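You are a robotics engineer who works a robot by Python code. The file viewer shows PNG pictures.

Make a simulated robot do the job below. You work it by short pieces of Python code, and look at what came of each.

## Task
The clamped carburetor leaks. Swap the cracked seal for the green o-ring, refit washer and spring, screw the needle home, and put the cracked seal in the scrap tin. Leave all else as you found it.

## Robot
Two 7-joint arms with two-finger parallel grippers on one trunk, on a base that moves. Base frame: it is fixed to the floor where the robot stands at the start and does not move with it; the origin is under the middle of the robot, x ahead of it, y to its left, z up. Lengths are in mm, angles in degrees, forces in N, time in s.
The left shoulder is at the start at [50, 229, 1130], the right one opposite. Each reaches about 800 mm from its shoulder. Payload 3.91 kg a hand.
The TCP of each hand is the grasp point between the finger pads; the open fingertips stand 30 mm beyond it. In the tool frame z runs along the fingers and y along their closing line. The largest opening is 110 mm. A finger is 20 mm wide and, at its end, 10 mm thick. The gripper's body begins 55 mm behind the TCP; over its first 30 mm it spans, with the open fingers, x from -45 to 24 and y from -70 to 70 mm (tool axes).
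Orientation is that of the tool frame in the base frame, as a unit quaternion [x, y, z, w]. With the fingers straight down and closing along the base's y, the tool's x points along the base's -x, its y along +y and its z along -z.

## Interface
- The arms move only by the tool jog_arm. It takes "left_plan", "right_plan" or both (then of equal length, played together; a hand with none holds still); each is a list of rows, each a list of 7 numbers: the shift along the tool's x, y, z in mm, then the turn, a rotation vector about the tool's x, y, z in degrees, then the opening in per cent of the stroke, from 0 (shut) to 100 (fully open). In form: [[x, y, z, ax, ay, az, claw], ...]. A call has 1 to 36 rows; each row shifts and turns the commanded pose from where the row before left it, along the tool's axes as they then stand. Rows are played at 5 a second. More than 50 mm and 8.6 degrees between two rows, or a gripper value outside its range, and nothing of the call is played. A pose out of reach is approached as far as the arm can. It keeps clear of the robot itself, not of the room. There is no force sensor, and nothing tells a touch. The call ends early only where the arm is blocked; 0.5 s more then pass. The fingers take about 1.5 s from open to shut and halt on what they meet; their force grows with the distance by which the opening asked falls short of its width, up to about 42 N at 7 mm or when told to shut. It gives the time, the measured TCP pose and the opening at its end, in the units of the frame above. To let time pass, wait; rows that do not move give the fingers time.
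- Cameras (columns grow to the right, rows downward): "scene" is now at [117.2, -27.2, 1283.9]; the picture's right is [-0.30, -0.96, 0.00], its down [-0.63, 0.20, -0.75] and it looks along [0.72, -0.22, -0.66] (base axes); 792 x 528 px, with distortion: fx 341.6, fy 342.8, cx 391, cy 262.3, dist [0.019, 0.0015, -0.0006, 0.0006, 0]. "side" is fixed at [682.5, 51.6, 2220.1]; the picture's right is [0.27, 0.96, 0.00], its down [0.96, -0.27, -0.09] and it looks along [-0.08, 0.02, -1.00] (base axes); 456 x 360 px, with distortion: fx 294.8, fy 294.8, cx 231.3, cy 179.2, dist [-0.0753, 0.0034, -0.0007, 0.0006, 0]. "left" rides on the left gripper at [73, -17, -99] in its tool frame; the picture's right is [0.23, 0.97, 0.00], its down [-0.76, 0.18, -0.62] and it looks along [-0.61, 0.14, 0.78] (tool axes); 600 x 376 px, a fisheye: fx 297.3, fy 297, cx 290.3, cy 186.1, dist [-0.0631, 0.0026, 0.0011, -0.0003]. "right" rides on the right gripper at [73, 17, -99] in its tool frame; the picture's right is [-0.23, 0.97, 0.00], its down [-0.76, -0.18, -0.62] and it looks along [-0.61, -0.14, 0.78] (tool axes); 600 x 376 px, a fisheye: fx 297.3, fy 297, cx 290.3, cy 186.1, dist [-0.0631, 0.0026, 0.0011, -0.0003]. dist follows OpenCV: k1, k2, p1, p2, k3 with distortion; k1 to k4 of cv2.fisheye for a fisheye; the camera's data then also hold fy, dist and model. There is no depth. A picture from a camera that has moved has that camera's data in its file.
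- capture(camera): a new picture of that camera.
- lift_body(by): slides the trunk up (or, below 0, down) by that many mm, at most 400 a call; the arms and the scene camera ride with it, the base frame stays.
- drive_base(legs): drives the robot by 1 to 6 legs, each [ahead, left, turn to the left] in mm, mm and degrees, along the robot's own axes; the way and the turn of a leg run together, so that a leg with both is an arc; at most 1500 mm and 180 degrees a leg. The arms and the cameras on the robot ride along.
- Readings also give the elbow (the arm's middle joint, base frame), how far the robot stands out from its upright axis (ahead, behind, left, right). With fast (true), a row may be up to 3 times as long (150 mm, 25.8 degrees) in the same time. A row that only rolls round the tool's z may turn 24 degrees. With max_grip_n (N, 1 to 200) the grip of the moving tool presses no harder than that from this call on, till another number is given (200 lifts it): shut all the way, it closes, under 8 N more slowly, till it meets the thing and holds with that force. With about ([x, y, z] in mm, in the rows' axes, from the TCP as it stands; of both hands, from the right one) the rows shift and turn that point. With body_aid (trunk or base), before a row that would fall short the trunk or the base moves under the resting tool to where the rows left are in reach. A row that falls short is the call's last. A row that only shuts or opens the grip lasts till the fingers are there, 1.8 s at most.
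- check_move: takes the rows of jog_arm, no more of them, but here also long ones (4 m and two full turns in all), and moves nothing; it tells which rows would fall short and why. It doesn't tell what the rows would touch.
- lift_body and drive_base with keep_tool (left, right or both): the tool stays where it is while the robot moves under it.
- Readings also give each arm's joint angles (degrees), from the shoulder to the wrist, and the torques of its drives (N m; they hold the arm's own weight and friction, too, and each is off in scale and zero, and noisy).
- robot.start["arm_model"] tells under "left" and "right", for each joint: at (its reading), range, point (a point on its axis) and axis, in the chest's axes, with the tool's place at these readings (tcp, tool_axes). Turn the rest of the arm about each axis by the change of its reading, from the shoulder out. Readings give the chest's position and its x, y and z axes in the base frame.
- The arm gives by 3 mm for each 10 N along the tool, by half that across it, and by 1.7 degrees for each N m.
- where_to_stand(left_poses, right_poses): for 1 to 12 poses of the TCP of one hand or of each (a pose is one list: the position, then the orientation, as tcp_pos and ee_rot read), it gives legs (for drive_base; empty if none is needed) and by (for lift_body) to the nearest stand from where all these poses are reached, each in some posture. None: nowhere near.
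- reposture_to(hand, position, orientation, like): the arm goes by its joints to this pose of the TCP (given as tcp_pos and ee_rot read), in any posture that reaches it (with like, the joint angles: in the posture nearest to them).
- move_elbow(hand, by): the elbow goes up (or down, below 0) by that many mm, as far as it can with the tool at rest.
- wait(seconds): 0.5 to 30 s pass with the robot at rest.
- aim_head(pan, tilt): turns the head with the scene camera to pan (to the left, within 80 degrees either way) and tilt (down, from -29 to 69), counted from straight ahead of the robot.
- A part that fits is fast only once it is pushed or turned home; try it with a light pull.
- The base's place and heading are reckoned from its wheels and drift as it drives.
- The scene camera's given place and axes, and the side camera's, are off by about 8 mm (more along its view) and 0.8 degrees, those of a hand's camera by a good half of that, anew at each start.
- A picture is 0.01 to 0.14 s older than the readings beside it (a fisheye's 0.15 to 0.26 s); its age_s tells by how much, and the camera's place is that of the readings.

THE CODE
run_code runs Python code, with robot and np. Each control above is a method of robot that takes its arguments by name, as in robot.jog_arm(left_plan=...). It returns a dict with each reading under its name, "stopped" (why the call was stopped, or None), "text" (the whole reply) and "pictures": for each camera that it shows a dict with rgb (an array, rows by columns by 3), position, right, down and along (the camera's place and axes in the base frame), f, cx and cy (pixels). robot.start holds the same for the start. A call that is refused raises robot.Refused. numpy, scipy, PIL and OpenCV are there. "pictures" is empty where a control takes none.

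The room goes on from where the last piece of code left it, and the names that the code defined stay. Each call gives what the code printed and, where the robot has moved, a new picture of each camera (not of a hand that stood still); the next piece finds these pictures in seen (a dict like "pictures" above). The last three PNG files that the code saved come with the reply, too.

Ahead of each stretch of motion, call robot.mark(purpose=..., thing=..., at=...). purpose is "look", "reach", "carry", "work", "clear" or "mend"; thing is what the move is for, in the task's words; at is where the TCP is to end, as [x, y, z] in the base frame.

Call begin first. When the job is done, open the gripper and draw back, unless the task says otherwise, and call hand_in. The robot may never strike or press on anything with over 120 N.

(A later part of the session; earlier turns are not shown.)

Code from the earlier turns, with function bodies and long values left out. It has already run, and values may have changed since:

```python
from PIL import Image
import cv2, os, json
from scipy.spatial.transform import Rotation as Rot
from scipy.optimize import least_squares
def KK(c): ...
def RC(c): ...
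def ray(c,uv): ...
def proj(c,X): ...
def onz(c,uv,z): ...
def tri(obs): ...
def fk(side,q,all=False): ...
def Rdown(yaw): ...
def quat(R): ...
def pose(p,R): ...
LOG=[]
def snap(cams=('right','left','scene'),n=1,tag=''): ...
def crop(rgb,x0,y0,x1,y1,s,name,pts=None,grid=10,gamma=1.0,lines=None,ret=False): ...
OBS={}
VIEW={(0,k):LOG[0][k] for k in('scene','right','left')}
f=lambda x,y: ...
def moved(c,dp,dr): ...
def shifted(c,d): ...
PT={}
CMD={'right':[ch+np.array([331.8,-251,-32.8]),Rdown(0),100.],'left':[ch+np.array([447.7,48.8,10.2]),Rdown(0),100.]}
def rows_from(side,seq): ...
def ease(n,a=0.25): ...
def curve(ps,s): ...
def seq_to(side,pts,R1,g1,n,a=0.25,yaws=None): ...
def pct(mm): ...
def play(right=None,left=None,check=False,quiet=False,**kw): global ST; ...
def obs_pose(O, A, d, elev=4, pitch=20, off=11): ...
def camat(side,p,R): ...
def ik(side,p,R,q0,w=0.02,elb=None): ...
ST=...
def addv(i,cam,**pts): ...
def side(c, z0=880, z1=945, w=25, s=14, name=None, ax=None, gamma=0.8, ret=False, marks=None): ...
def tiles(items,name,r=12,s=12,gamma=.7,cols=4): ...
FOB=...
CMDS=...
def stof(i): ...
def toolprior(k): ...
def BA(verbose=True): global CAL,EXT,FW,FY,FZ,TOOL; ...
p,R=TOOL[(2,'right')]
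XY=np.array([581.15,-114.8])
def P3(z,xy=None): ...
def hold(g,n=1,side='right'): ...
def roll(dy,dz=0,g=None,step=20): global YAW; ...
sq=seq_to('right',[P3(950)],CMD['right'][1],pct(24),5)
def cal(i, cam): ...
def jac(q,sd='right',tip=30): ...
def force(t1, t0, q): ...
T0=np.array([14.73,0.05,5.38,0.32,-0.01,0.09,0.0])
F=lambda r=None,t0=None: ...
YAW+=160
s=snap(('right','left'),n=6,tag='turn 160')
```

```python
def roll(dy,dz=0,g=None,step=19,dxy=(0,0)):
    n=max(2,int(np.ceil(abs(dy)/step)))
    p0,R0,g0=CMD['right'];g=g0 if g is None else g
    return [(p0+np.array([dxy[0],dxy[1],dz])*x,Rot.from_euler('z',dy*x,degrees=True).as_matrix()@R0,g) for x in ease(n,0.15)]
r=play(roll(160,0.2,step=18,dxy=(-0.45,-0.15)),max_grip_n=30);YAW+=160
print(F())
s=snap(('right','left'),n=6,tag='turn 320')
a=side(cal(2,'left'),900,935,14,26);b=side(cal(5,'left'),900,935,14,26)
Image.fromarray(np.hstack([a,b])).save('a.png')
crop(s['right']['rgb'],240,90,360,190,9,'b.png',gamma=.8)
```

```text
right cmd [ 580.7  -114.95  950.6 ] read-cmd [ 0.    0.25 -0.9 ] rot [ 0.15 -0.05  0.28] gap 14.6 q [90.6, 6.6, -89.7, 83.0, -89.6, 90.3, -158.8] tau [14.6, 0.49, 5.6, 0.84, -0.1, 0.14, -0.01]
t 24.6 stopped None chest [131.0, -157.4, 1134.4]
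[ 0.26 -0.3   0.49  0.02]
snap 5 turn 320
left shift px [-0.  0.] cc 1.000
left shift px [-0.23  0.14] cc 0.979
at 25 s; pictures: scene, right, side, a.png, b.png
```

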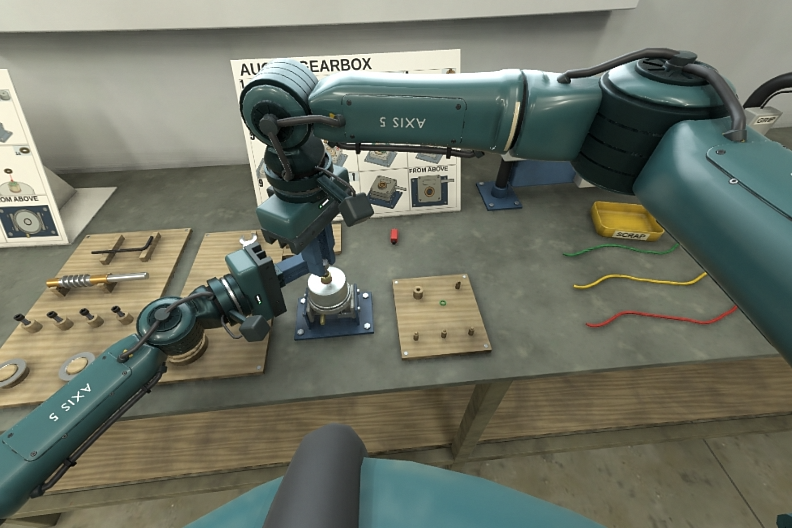

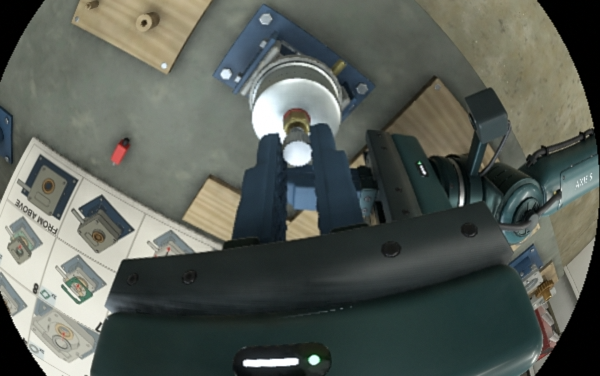

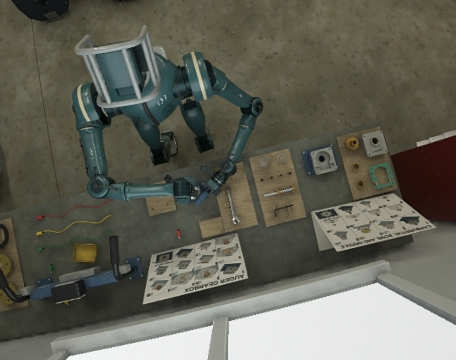

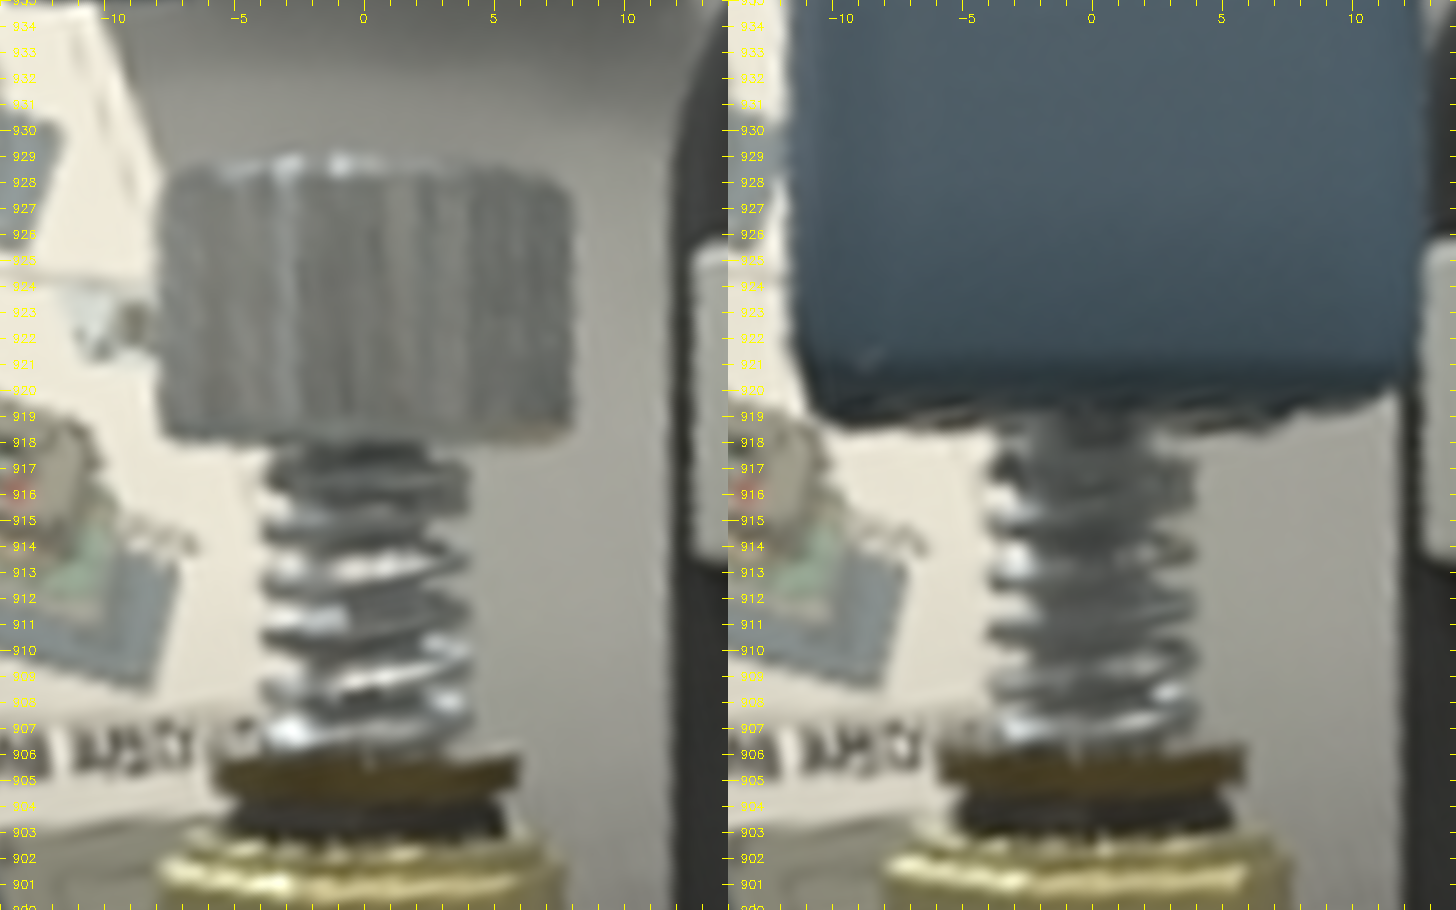

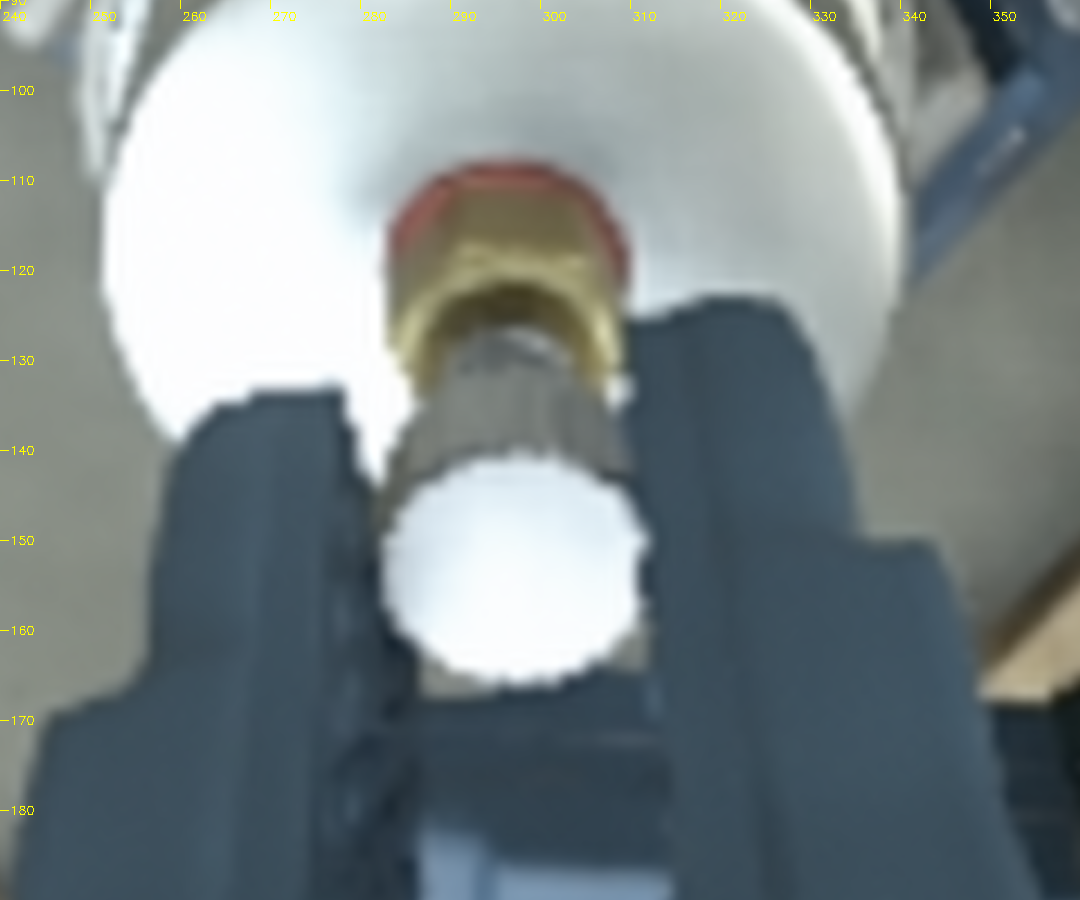

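```python
r=play(hold(pct(23),1)+roll(-320,0,g=pct(23),step=20),max_grip_n=30);YAW-=320
T0=np.array(r['right_joint torques'])
s=snap(('right','left'),n=6,tag='open after stroke 1')
r=play(hold(0,1),max_grip_n=30);print(F())
r=play(roll(320,1.3,step=20),max_grip_n=30);YAW+=320;print(F())
s=snap(('right','left'),n=6,tag='turn 640')
Image.fromarray(np.hstack([side(cal(i,'left'),900,935,10,24) for i in (2,6,7)])).save('a.png')
```

```text
right cmd [ 580.7  -114.95  950.6 ] read-cmd [-0.1  -0.25 -0.8 ] rot [ 0.09 -0.24 -0.22] gap 23.1 q [93.4, 6.6, -93.0, 83.1, -86.5, 87.7, 161.5] tau [14.94, 0.37, 5.24, 0.54, 0.01, 0.07, 0.06]
t 28.6 stopped None chest [130.5, -158.5, 1132.4]
snap 6 open after stroke 1
right cmd [ 580.7  -114.95  950.6 ] read-cmd [-0.4  -0.25 -0.9 ] rot [ 0.17 -0.15  0.11] gap 14.6 q [93.4, 6.6, -92.9, 83.2, -86.5, 87.7, 161.2] tau [14.82, 0.66, 5.41, 0.57, -0.01, 0.1, 0.0]
t 29.8 stopped None chest [130.5, -158.5, 1132.4]
[ 0.05 -0.16  0.38  0.06]
right cmd [ 580.7  -114.95  951.9 ] read-cmd [ 0.6  -0.15  0.3 ] rot [0.   0.   0.03] gap 14.6 q [90.8, 6.6, -89.5, 83.2, -89.4, 90.6, -158.6] tau [15.79, 0.48, 6.15, 0.62, -0.06, 0.18, 0.0]
t 33.4 stopped None chest [130.6, -158.4, 1132.4]
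[ 0.15 -0.53  2.89  0.06]
snap 7 turn 640
left shift px [-0.  0.] cc 1.000
left shift px [-0.17  0.24] cc 0.982
left shift px [-0.06 -0.1 ] cc 0.979
at 33 s; pictures: scene, side, a.png
```

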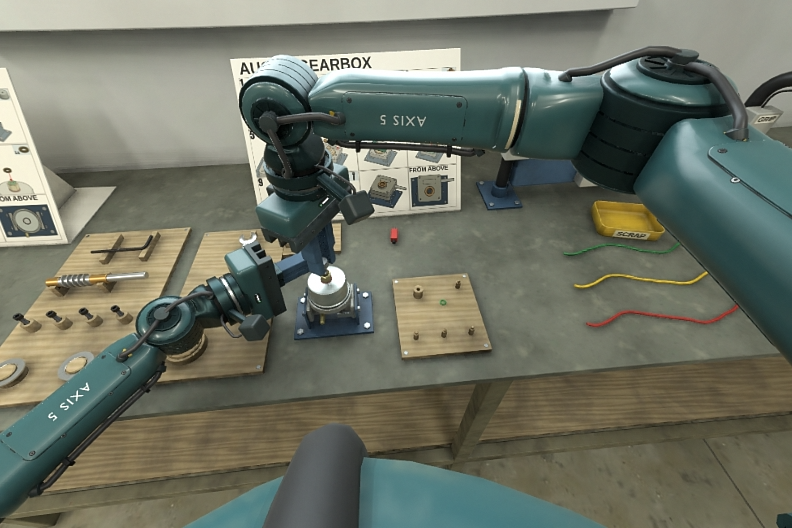

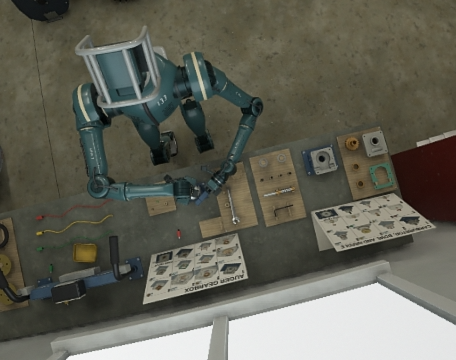

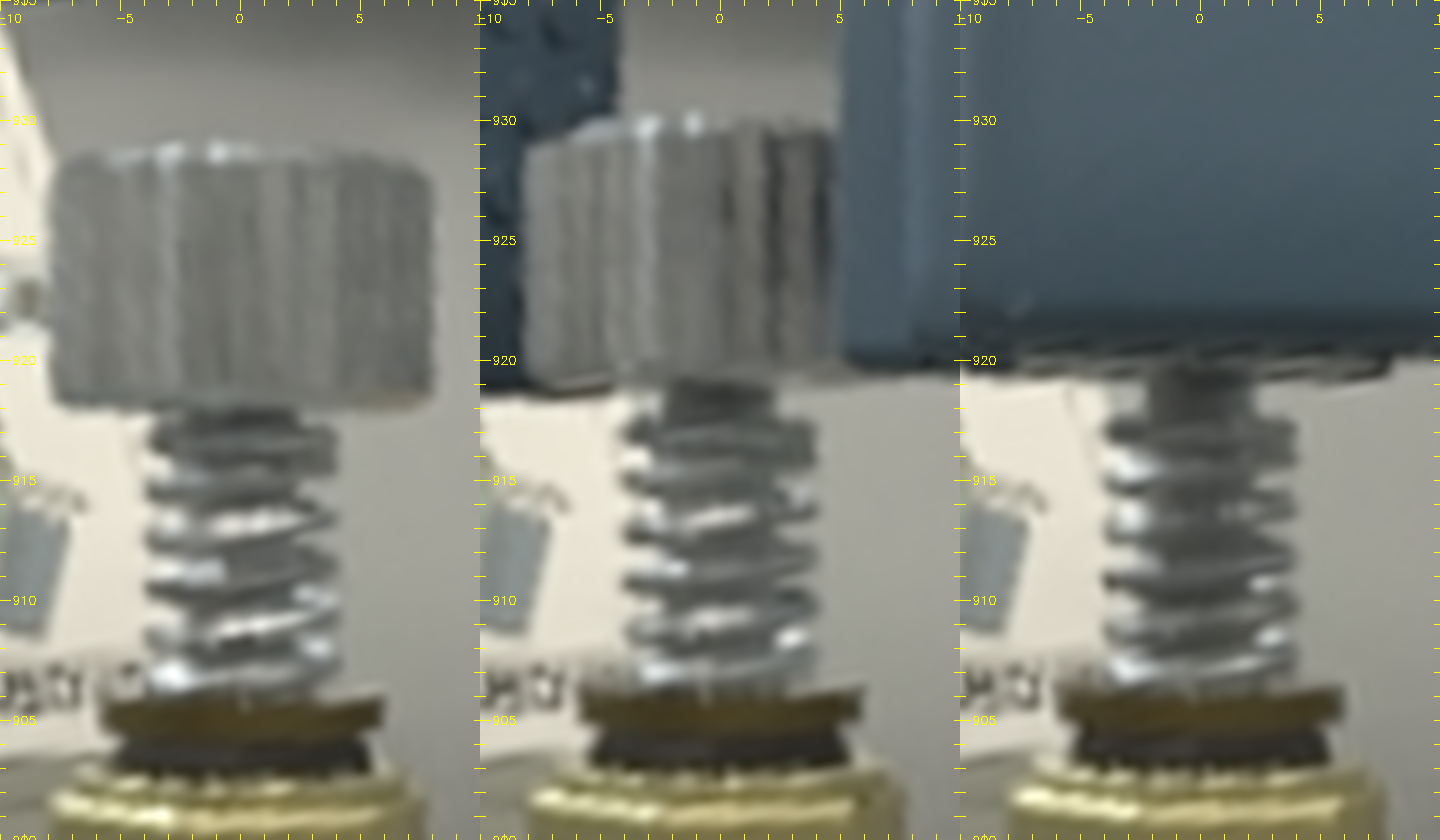

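```python
def stroke_out(dz0,dz1):
    global YAW,T0
    r=play(hold(pct(23),1)+roll(-320,dz0,g=pct(23),step=20),max_grip_n=30,quiet=True);YAW-=320
    T0=np.array(r['right_joint torques']);print(T0)
    s=snap(('left',),n=4,tag='open')
    r=play(hold(0,1)+roll(320,dz1,g=0,step=20),max_grip_n=30);YAW+=320;print('F',F())
    s=snap(('right','left'),n=4,tag='turned')
stroke_out(-0.3,1.4)
Image.fromarray(np.hstack([side(cal(i,'left'),900,935,10,24) for i in (6,8,9)])).save('a.png')
```

```text
t 37.5 stopped None chest [131.7, -157.1, 1133.3]
[14.88  0.28  5.51  0.47  0.02  0.06 -0.02]
snap 8 open
right cmd [ 580.7  -114.95  953.  ] read-cmd [-0.2  -0.75  1.2 ] rot [0.   0.   0.03] gap 14.6 q [90.7, 6.6, -89.3, 83.1, -89.4, 90.8, -158.7] tau [14.93, -0.74, 5.78, 0.8, -0.01, -0.4, -0.01]
t 41.9 stopped None chest [131.6, -157.4, 1133.3]
F [ 0.55  2.05 -0.47 -0.  ]
snap 9 turned
left shift px [-0.17  0.24] cc 0.982
left shift px [ 0.79 -0.42] cc 0.976
left shift px [0.41 0.05] cc 0.971
at 42 s; pictures: scene, side, a.png
```

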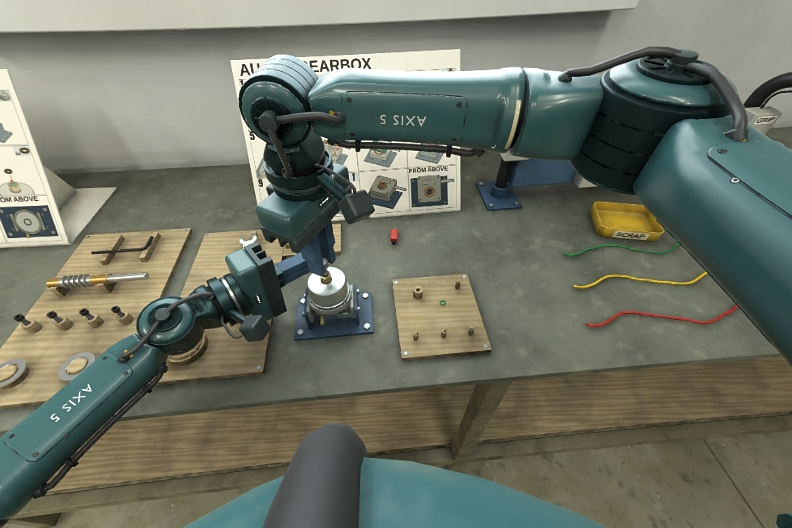

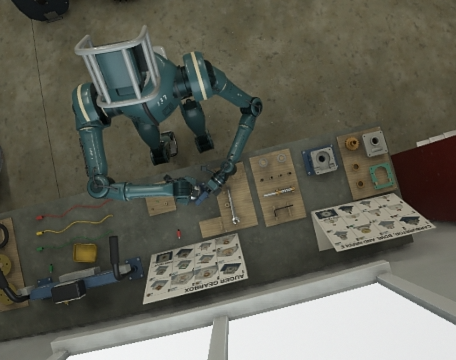

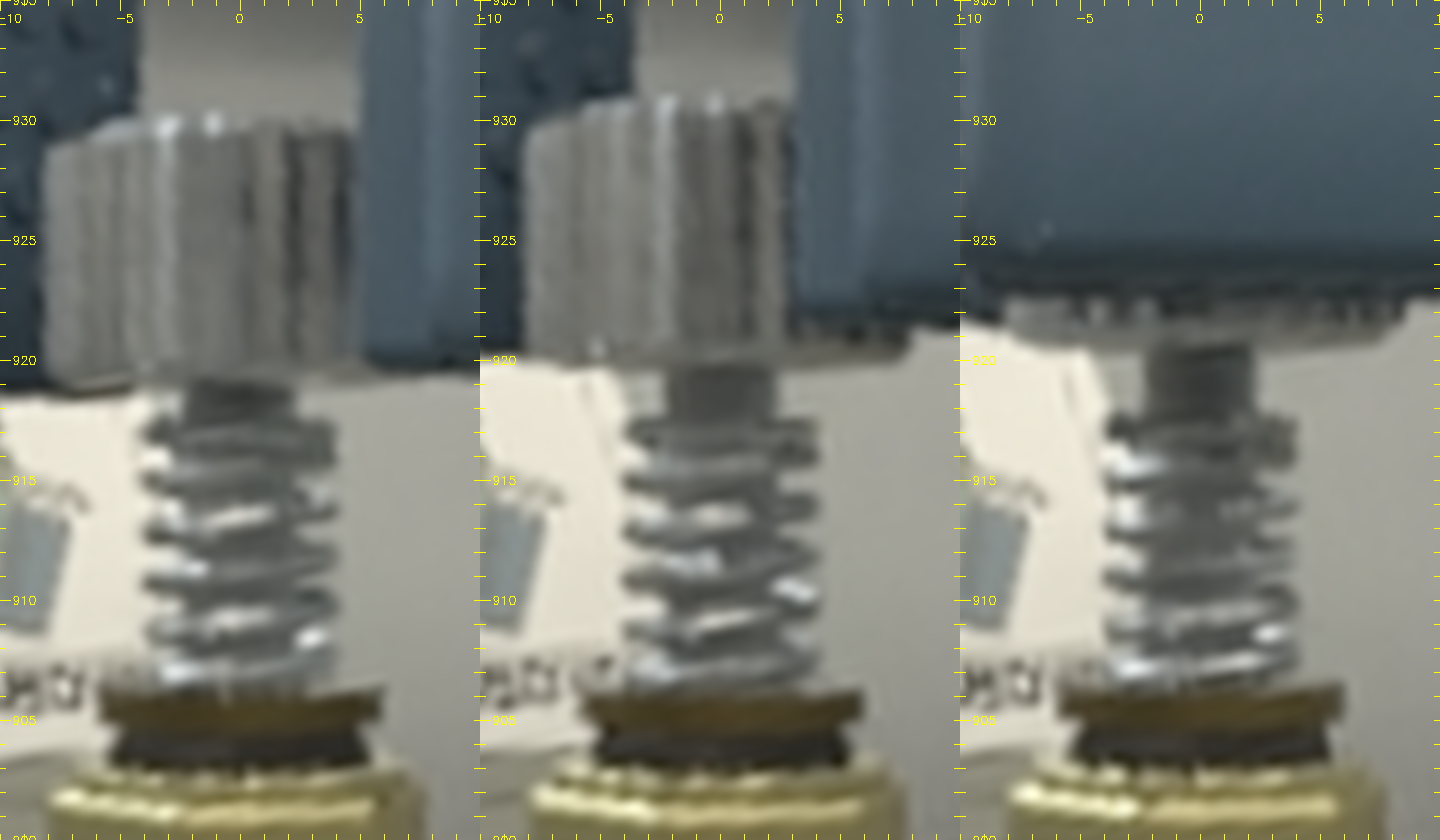

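```python
r=play(seq_to('right',[CMD['right'][0]+[0,-0.2,1.5]],CMD['right'][1],0,2),max_grip_n=30);print(F())
s=snap(('left',),n=4,tag='pull')
Image.fromarray(np.hstack([side(cal(i,'left'),900,935,10,24) for i in (9,10)])).save('a.png')
```

```text
right cmd [ 580.7  -115.15  954.5 ] read-cmd [-0.2  -0.55 -0.3 ] rot [-0.1  -0.05  0.28] gap 14.6 q [90.7, 6.6, -89.3, 83.1, -89.3, 90.8, -158.7] tau [17.24, -0.38, 7.01, 0.97, 0.11, -0.27, 0.09]
t 42.5 stopped None chest [131.8, -157.3, 1133.2]
[-0.1   1.55  4.34 -0.1 ]
snap 10 pull
left shift px [0.41 0.05] cc 0.971
left shift px [ 0.28 -0.15] cc 0.967
at 43 s; pictures: scene, side, a.png
```

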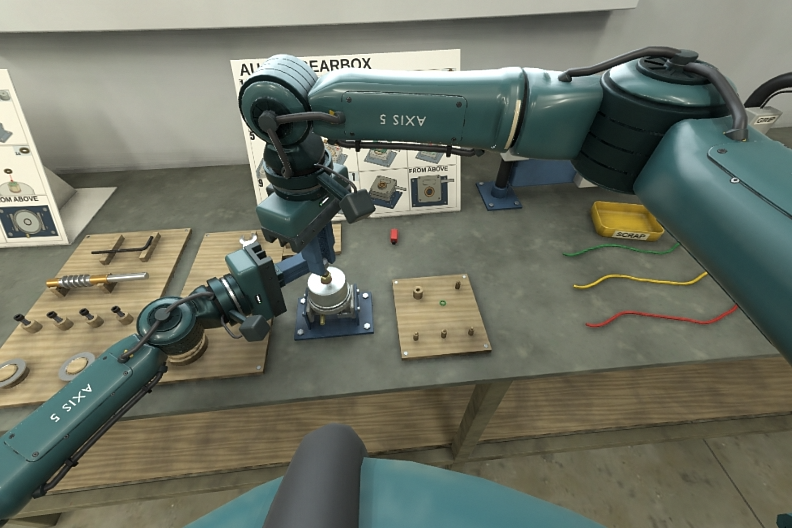

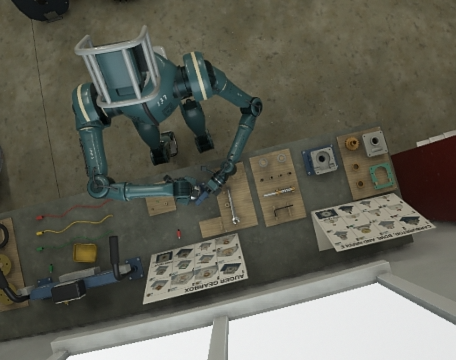

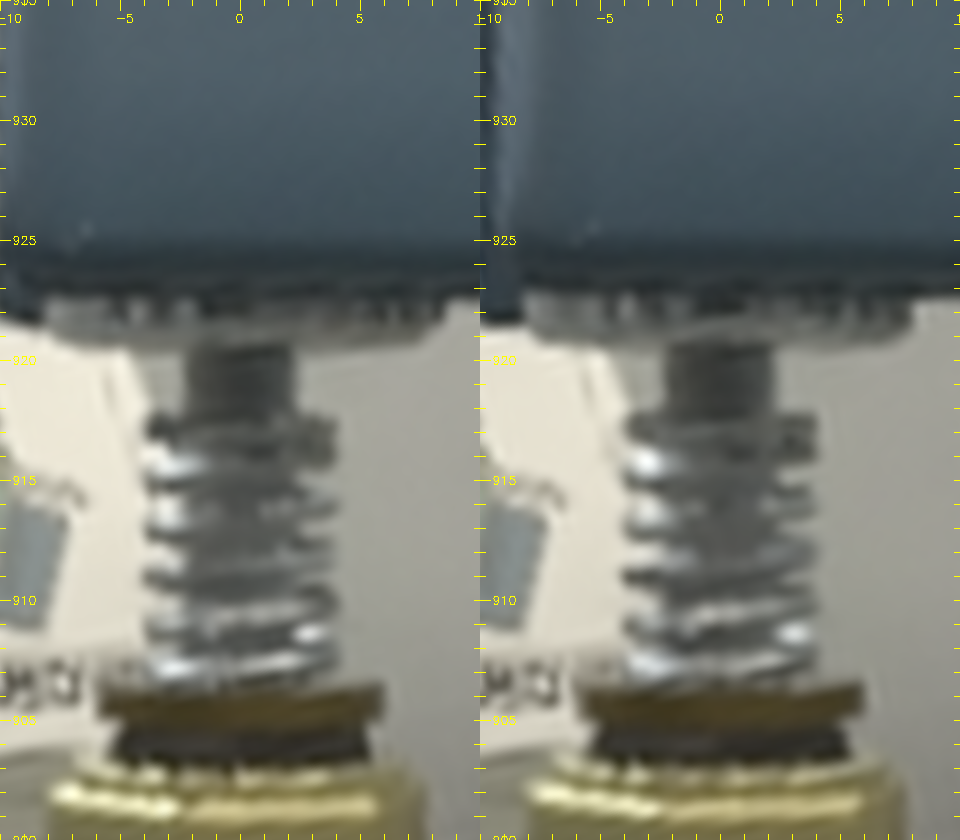

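```python
r=play([(CMD['right'][0]-[0,0,2.0],CMD['right'][1],0)],max_grip_n=30,quiet=True)
stroke_out(-0.3,2.3)
Image.fromarray(np.hstack([side(cal(i,'left'),900,935,10,24) for i in (10,11,12)])).save('a.png')
```

```text
t 42.9 stopped None chest [131.6, -157.3, 1133.3]
t 47.0 stopped None chest [131.6, -157.1, 1133.6]
[14.42  0.59  5.55  0.28 -0.01  0.06 -0.03]
snap 11 open
right cmd [ 580.7  -115.15  954.5 ] read-cmd [-0.5  -0.25 -1.9 ] rot [-0.11  0.2  -0.08] gap 14.4 q [90.6, 6.5, -89.1, 82.9, -89.4, 91.1, -158.7] tau [17.1, 0.49, 6.61, 0.7, -0.24, 0.21, 0.06]
t 51.3 stopped None chest [131.9, -157.0, 1133.6]
F [ 0.72 -0.83  4.57 -0.07]
snap 12 turned
left shift px [ 0.28 -0.15] cc 0.967
left shift px [ 0.36 -0.6 ] cc 0.978
left shift px [ 0.12 -0.84] cc 0.970
at 51 s; pictures: scene, side, a.png
```

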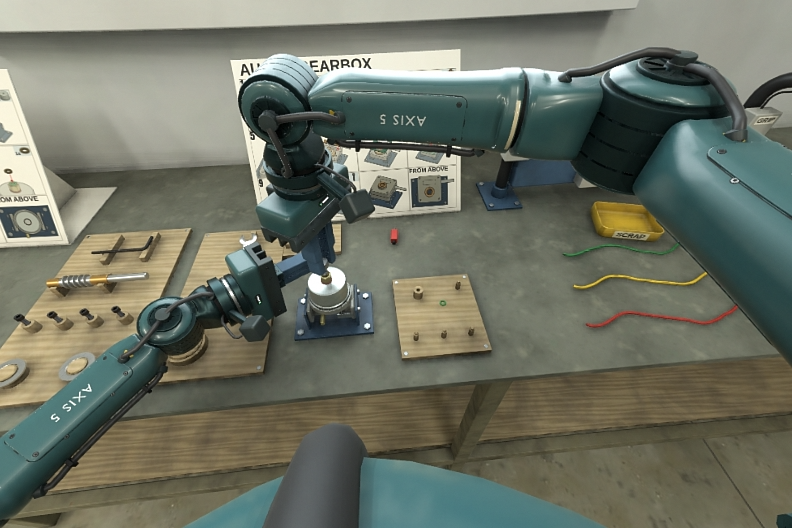

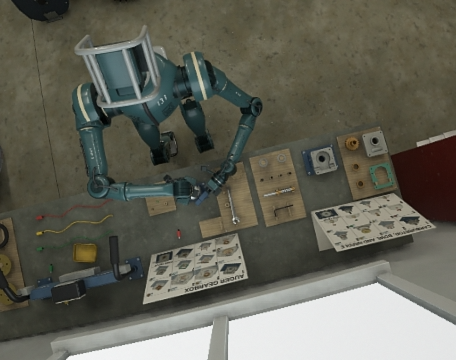

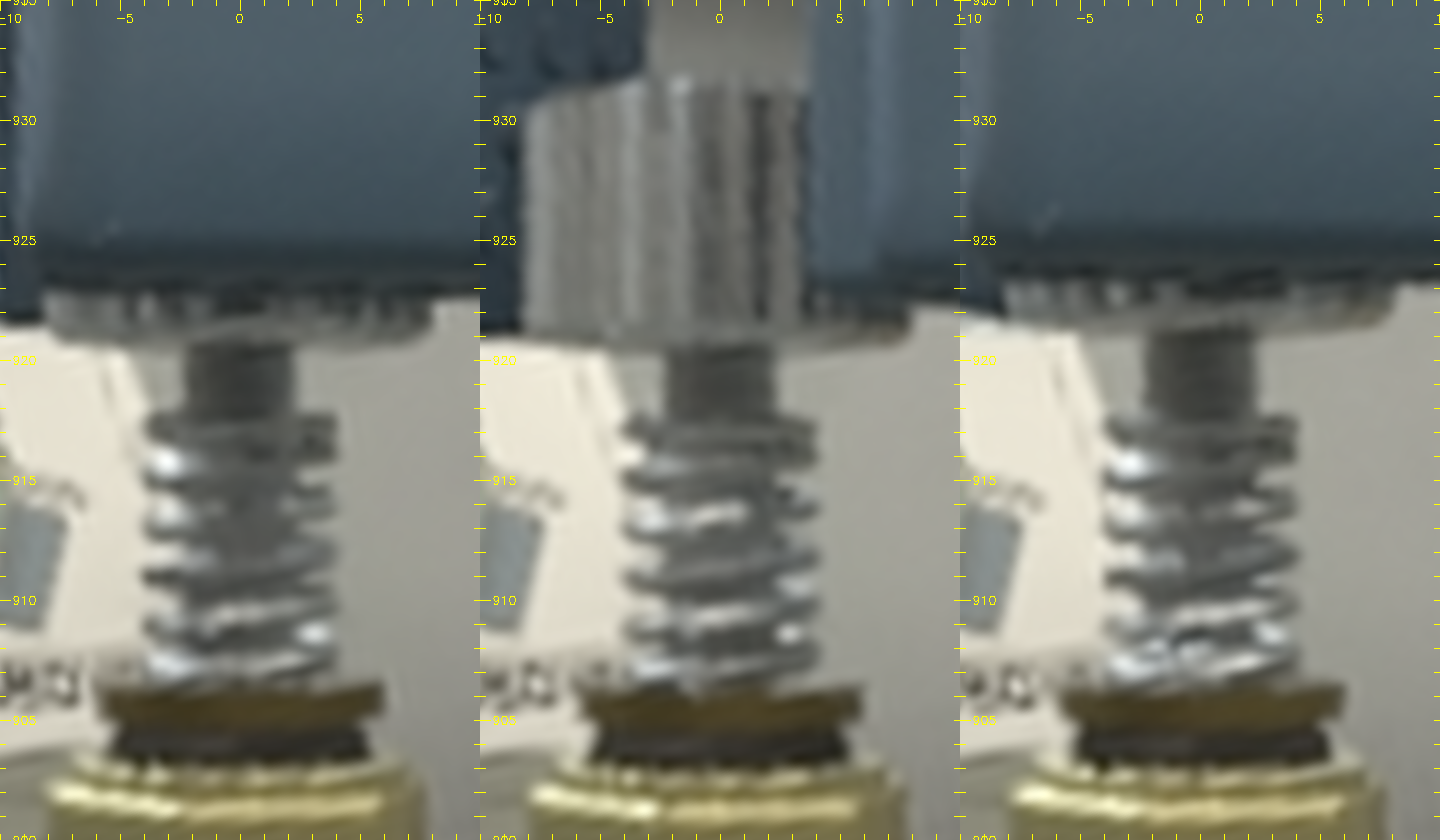

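```python
NST=4
def stroke_out(dz0,dz1):
    global YAW,T0
    p,R,g=CMD['right'];CM=[(p-[0,0,1.5],R,pct(23))]
    sq=[(a-[0,0,1.5],b,c) for a,b,c in roll(-320,dz0,g=pct(23),step=20)]
    r=play(CM+sq,max_grip_n=30,quiet=True);YAW-=320
    T0=np.array(r['right_joint torques']);print(T0)
    s=snap(('left',),n=3,tag='open')
    r=play(hold(0,1)+roll(320,dz1,g=0,step=20),max_grip_n=30);YAW+=320;print('F',F())
    s=snap(('right','left'),n=3,tag='turned')
    return F()
for i in range(2):
    f=stroke_out(-0.1 if i else -0.4,2.3);NST+=1
    if f[2]<2.8 or ST['stopped']:break
print(NST)
n=len(LOG)
Image.fromarray(np.hstack([side(cal(i,'left'),900,935,10,24) for i in (n-3,n-2,n-1)])).save('a.png')
```

```text
t 55.0 stopped None chest [131.7, -157.1, 1132.8]
[14.32 -0.02  5.28  0.74 -0.08  0.09 -0.04]
snap 13 open
right cmd [ 580.7  -115.15  954.9 ] read-cmd [ 0.9  -1.05  2.8 ] rot [0.1  0.05 0.03] gap 14.4 q [90.8, 6.7, -88.7, 83.0, -89.3, 91.3, -158.8] tau [15.06, 0.57, 5.28, 0.73, 0.06, 0.15, 0.04]
t 59.3 stopped None chest [131.7, -157.1, 1132.8]
F [-0.62 -0.21  0.76 -0.09]
snap 14 turned
5
left shift px [ 0.12 -0.84] cc 0.970
left shift px [ 1.18 -0.39] cc 0.976
left shift px [ 0.3  -0.36] cc 0.976
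at 59 s; pictures: scene, right, side, a.png
```

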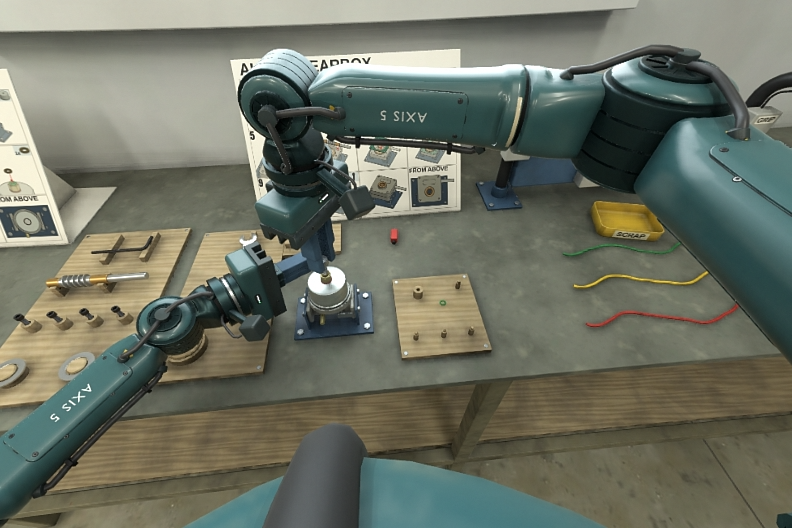

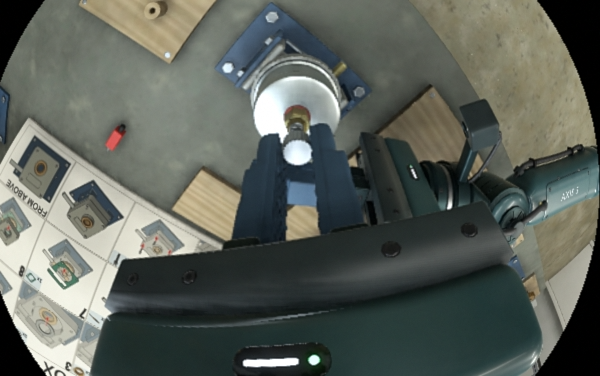

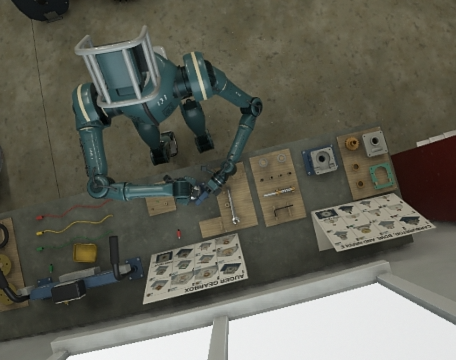

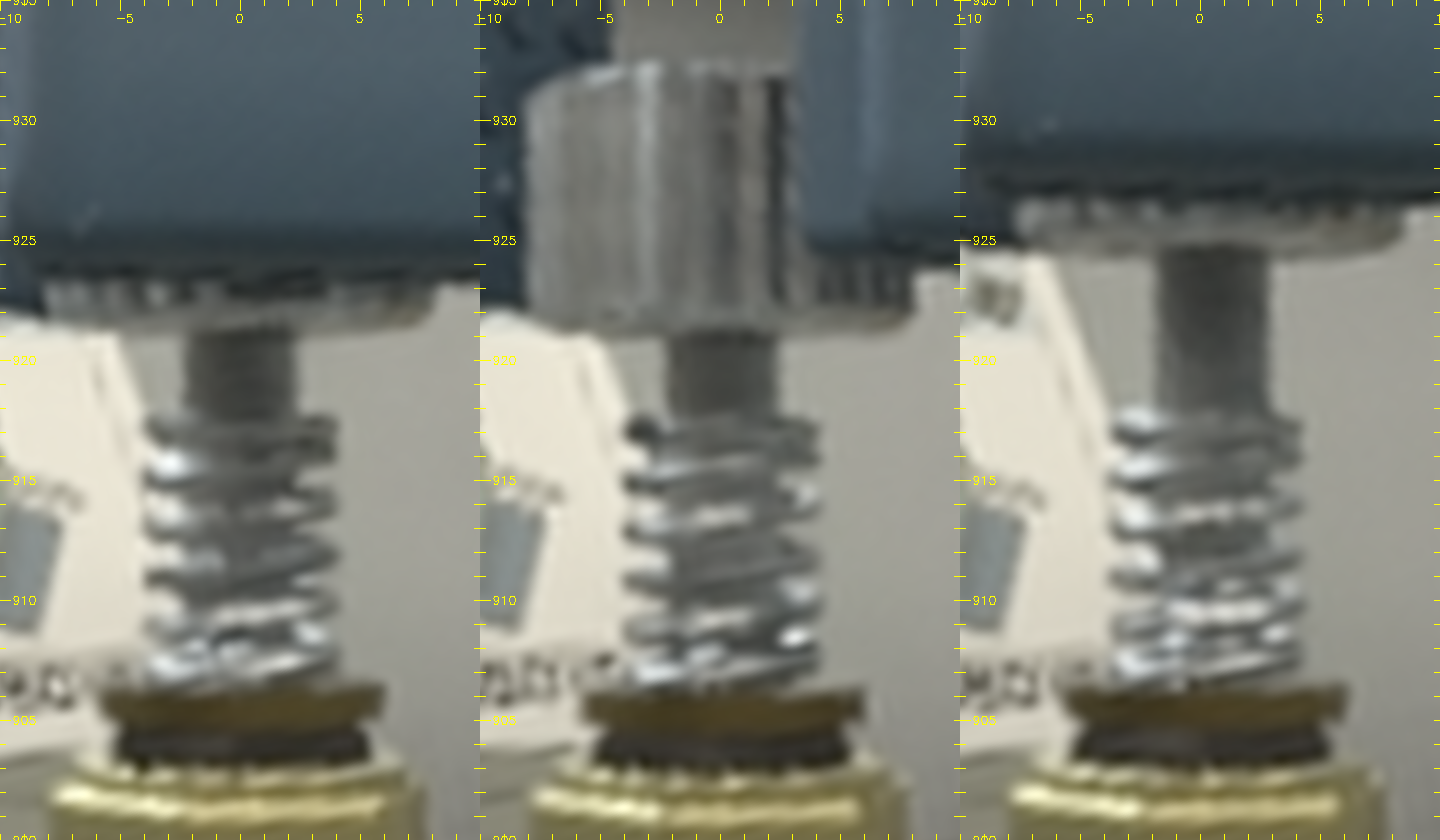

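```python
robot.mark(purpose="carry",thing="needle (to its holder on the board)",at=[594,-256,865])
p=CMD['right'][0]
sq=[(p+np.array([.25,.25,z]),CMD['right'][1],0) for z in (1,3,6,9,12,15,18,21,23,24)]
r=play(sq,max_grip_n=30);print(F())
s=snap(('right','left'),n=6,tag='needle lifted')
_=side(cal(15,'left'),895,955,18,18,'a.png')
crop(s['right']['rgb'],240,70,360,180,9,'b.png',gamma=.8)
```

```text
right cmd [ 580.95 -114.9   978.9 ] read-cmd [ 1.55 -1.4   1.6 ] rot [ 0.2   0.11 -0.23] gap 14.4 q [93.0, 6.4, -87.1, 82.2, -87.4, 93.5, -158.9] tau [14.73, 0.0, 5.16, 0.74, 0.0, 0.06, 0.0]
t 61.6 stopped None chest [131.7, -157.1, 1132.8]
[-0.3   0.18 -0.   -0.04]
snap 15 needle lifted
left shift px [ 0.22 -0.42] cc 0.977
at 62 s; pictures: scene, right, side, a.png, b.png
```

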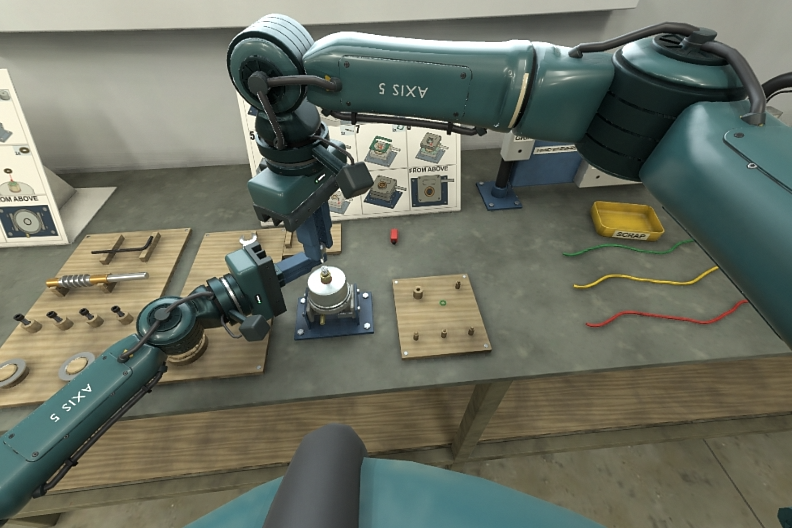

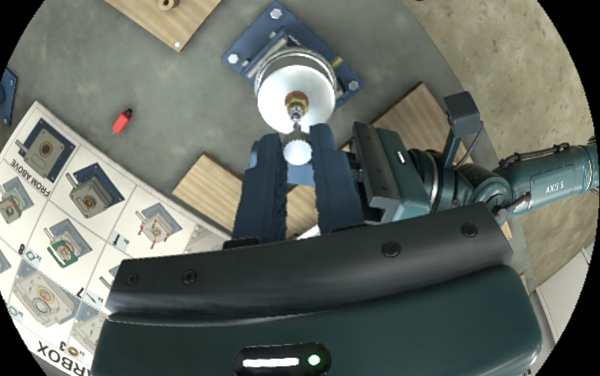

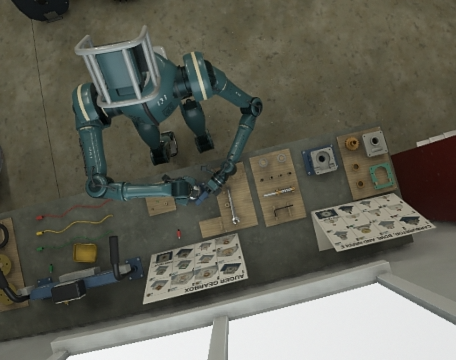

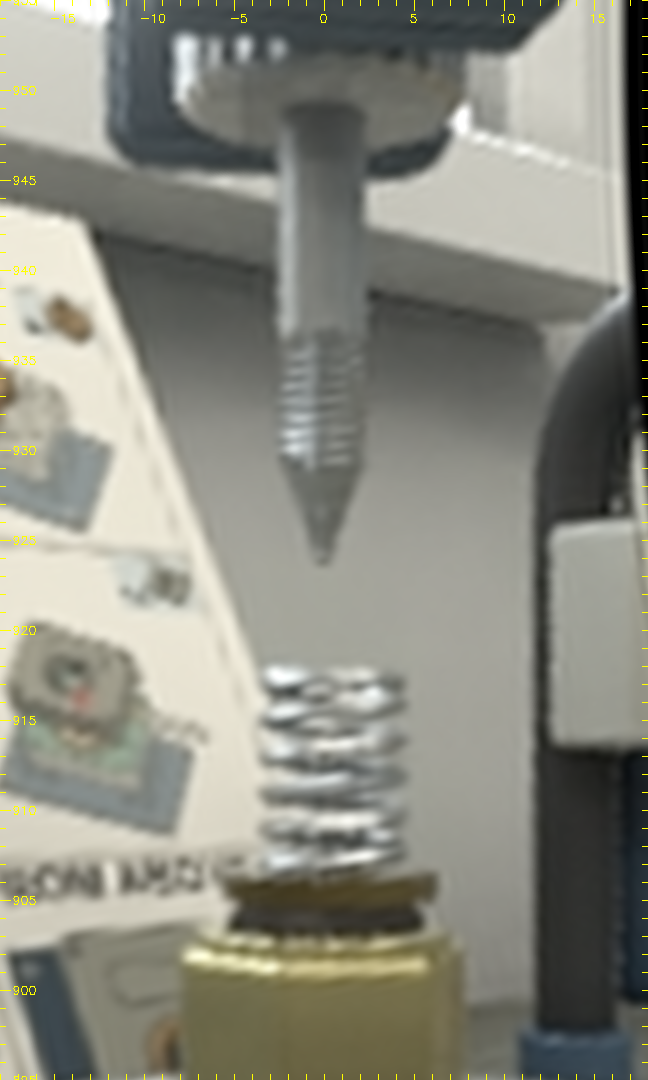

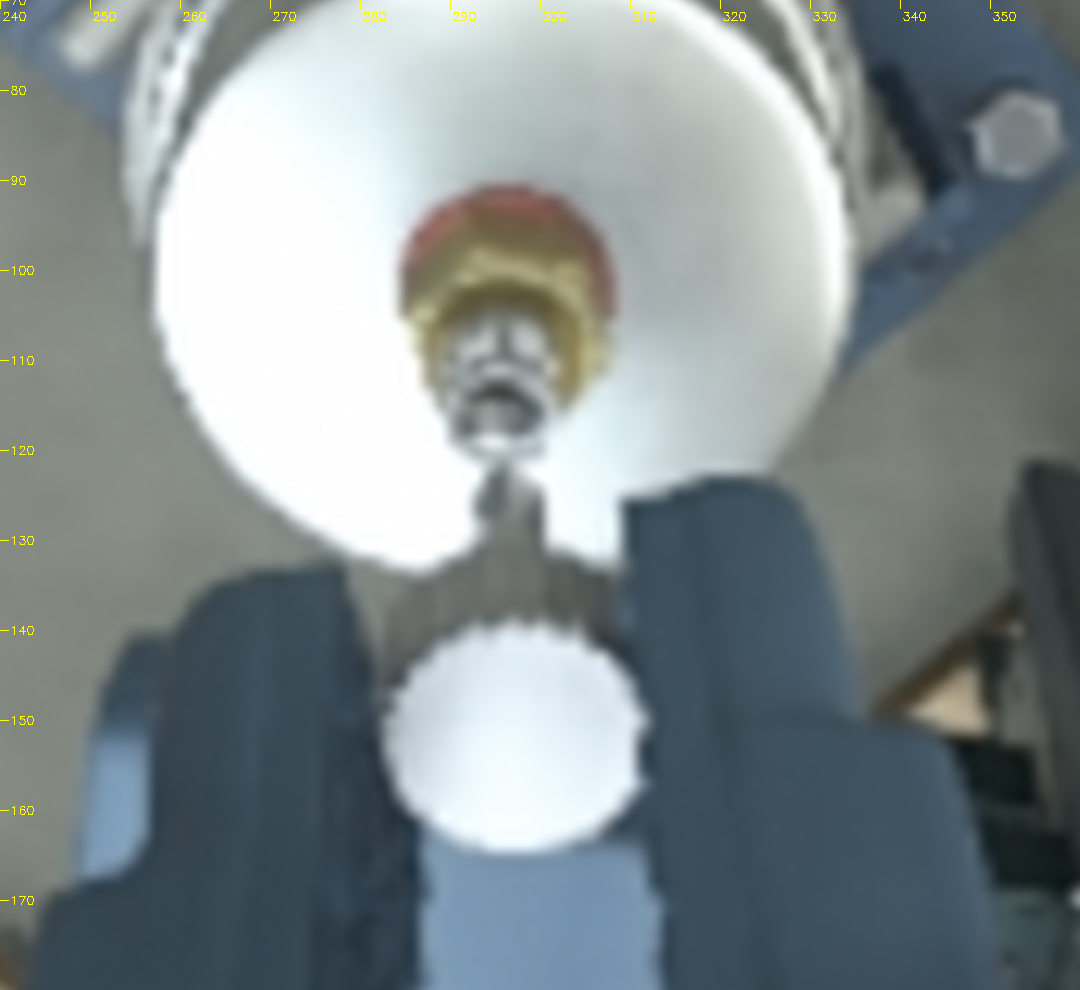

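```python
from scipy.ndimage import map_coordinates, gaussian_filter1d
def rcam(i,p=None,R=None):
    if p is None:
        VIEW[(i,'right')]=LOG[i]['right'];p,R=toolprior((i,'right'))
    c=moved(camat('right',p,R),EXT['right'][:3],EXT['right'][3:]);c['rgb']=LOG[i]['right']['rgb'];c['tool']=(p,R);return c
def ortho(c,cx,cy,z,w,s,name=None,gamma=.8,raw=False,circles=(),wy=None):
    # plan view on the plane z: picture right = -y, picture up = +x
    wy=wy or w
    W,H=int(2*wy*s),int(2*w*s);ys=cy+wy-np.arange(W)/s;xs=cx+w-np.arange(H)/s
    Y,X=np.meshgrid(ys,xs);uv=proj(c,np.stack([X,Y,np.full_like(X,z)],-1).reshape(-1,3)).reshape(H,W,2).astype(np.float32)
    o=np.clip(cv2.remap(np.asarray(c['rgb'],np.float32),uv[...,0],uv[...,1],cv2.INTER_LANCZOS4),0,255)
    if raw:return o,uv
    o=np.ascontiguousarray((255*(o/255)**gamma).astype(np.uint8))
    st=1 if s>=15 else 10
    for y in range(int(np.ceil((cy-wy)/st))*st,int(cy+wy)+1,st):
        q=int(round((cy+wy-y)*s));cv2.line(o,(q,0),(q,6),(255,255,0),1)
        if y%5==0:cv2.putText(o,str(y),(q-14,18),0,.4,(255,255,0),1)
    for x in range(int(np.ceil((cx-w)/st))*st,int(cx+w)+1,st):
        q=int(round((cx+w-x)*s));cv2.line(o,(0,q),(6,q),(255,255,0),1)
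        if x%5==0:cv2.putText(o,str(x),(8,q+4),0,.4,(255,255,0),1)
    t=np.linspace(0,2*np.pi,60)
    for (x,y,zz,r) in circles:
        L=np.stack([x+r*np.cos(t),y+r*np.sin(t),np.full_like(t,zz)],1);o0=np.array(c['position']);Q=o0+(L-o0)*((z-o0[2])/(zz-o0[2]))
        q=np.stack([(cy+wy-Q[:,1])*s,(cx+w-Q[:,0])*s],1)
        cv2.polylines(o,[np.round(q*16).astype(np.int32)],False,(255,0,255),1,cv2.LINE_AA,4)
    if name:Image.fromarray(o).save(name)
    return o
ims=[ortho(rcam(i),580,-115,807.3,65,3.4,wy=68) for i in (2,3,4,5,14,15)]
Image.fromarray(np.vstack([np.hstack(ims[:3]),np.hstack(ims[3:])])).save('a.png')
ims=[ortho(rcam(i),560,-282,806.8,85,3.4,wy=70) for i in (1,4,5)]
Image.fromarray(np.hstack(ims)).save('b.png')
it=[];NM=[]
for i in (3,4,5,14,15):
    c=rcam(i)
    for n in ('bFL','bFR','bNL','bNR','sFL','sFR','hold','oring'):
        uv=proj(c,PT[n])
        if 5<uv[0]<595 and 5<uv[1]<(215 if i==4 else 116):it.append((c['rgb'],np.round(uv,1)));NM.append((i,n,np.round(uv,1)))
print(NM)
tiles(it,'c.png',r=10,s=11,cols=6)
```

```text
[(3, 'bFR', array([252.4,  26.7])), (3, 'bNR', array([325.5,  20.1])), (4, 'bFL', array([300. ,  12.8])), (4, 'bFR', array([348.2, 114.3])), (4, 'bNL', array([235.6,  43.6])), (4, 'bNR', array([289.7, 137.4])), (4, 'sFL', array([387. , 150.6])), (4, 'hold', array([369.4, 194.7])), (4, 'oring', array([360.3, 214.4])), (5, 'bFR', array([226.2,  64.6])), (5, 'bNL', array([358.5,  96.1])), (5, 'bNR', array([274.1,  15.6])), (5, 'sFL', array([165.5,  49.2])), (14, 'bFR', array([229.9,  63. ])), (14, 'bNL', array([358.8,  93.5])), (14, 'bNR', array([276.6,  15.3])), (14, 'sFL', array([170.2,  47.9])), (15, 'bFR', array([234.4,  56.9])), (15, 'bNL', array([354.5,  84.8])), (15, 'bNR', array([277.7,  12.8])), (15, 'sFL', array([178.5,  42.9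]))]
at 62 s; pictures: a.png, b.png, c.png
```

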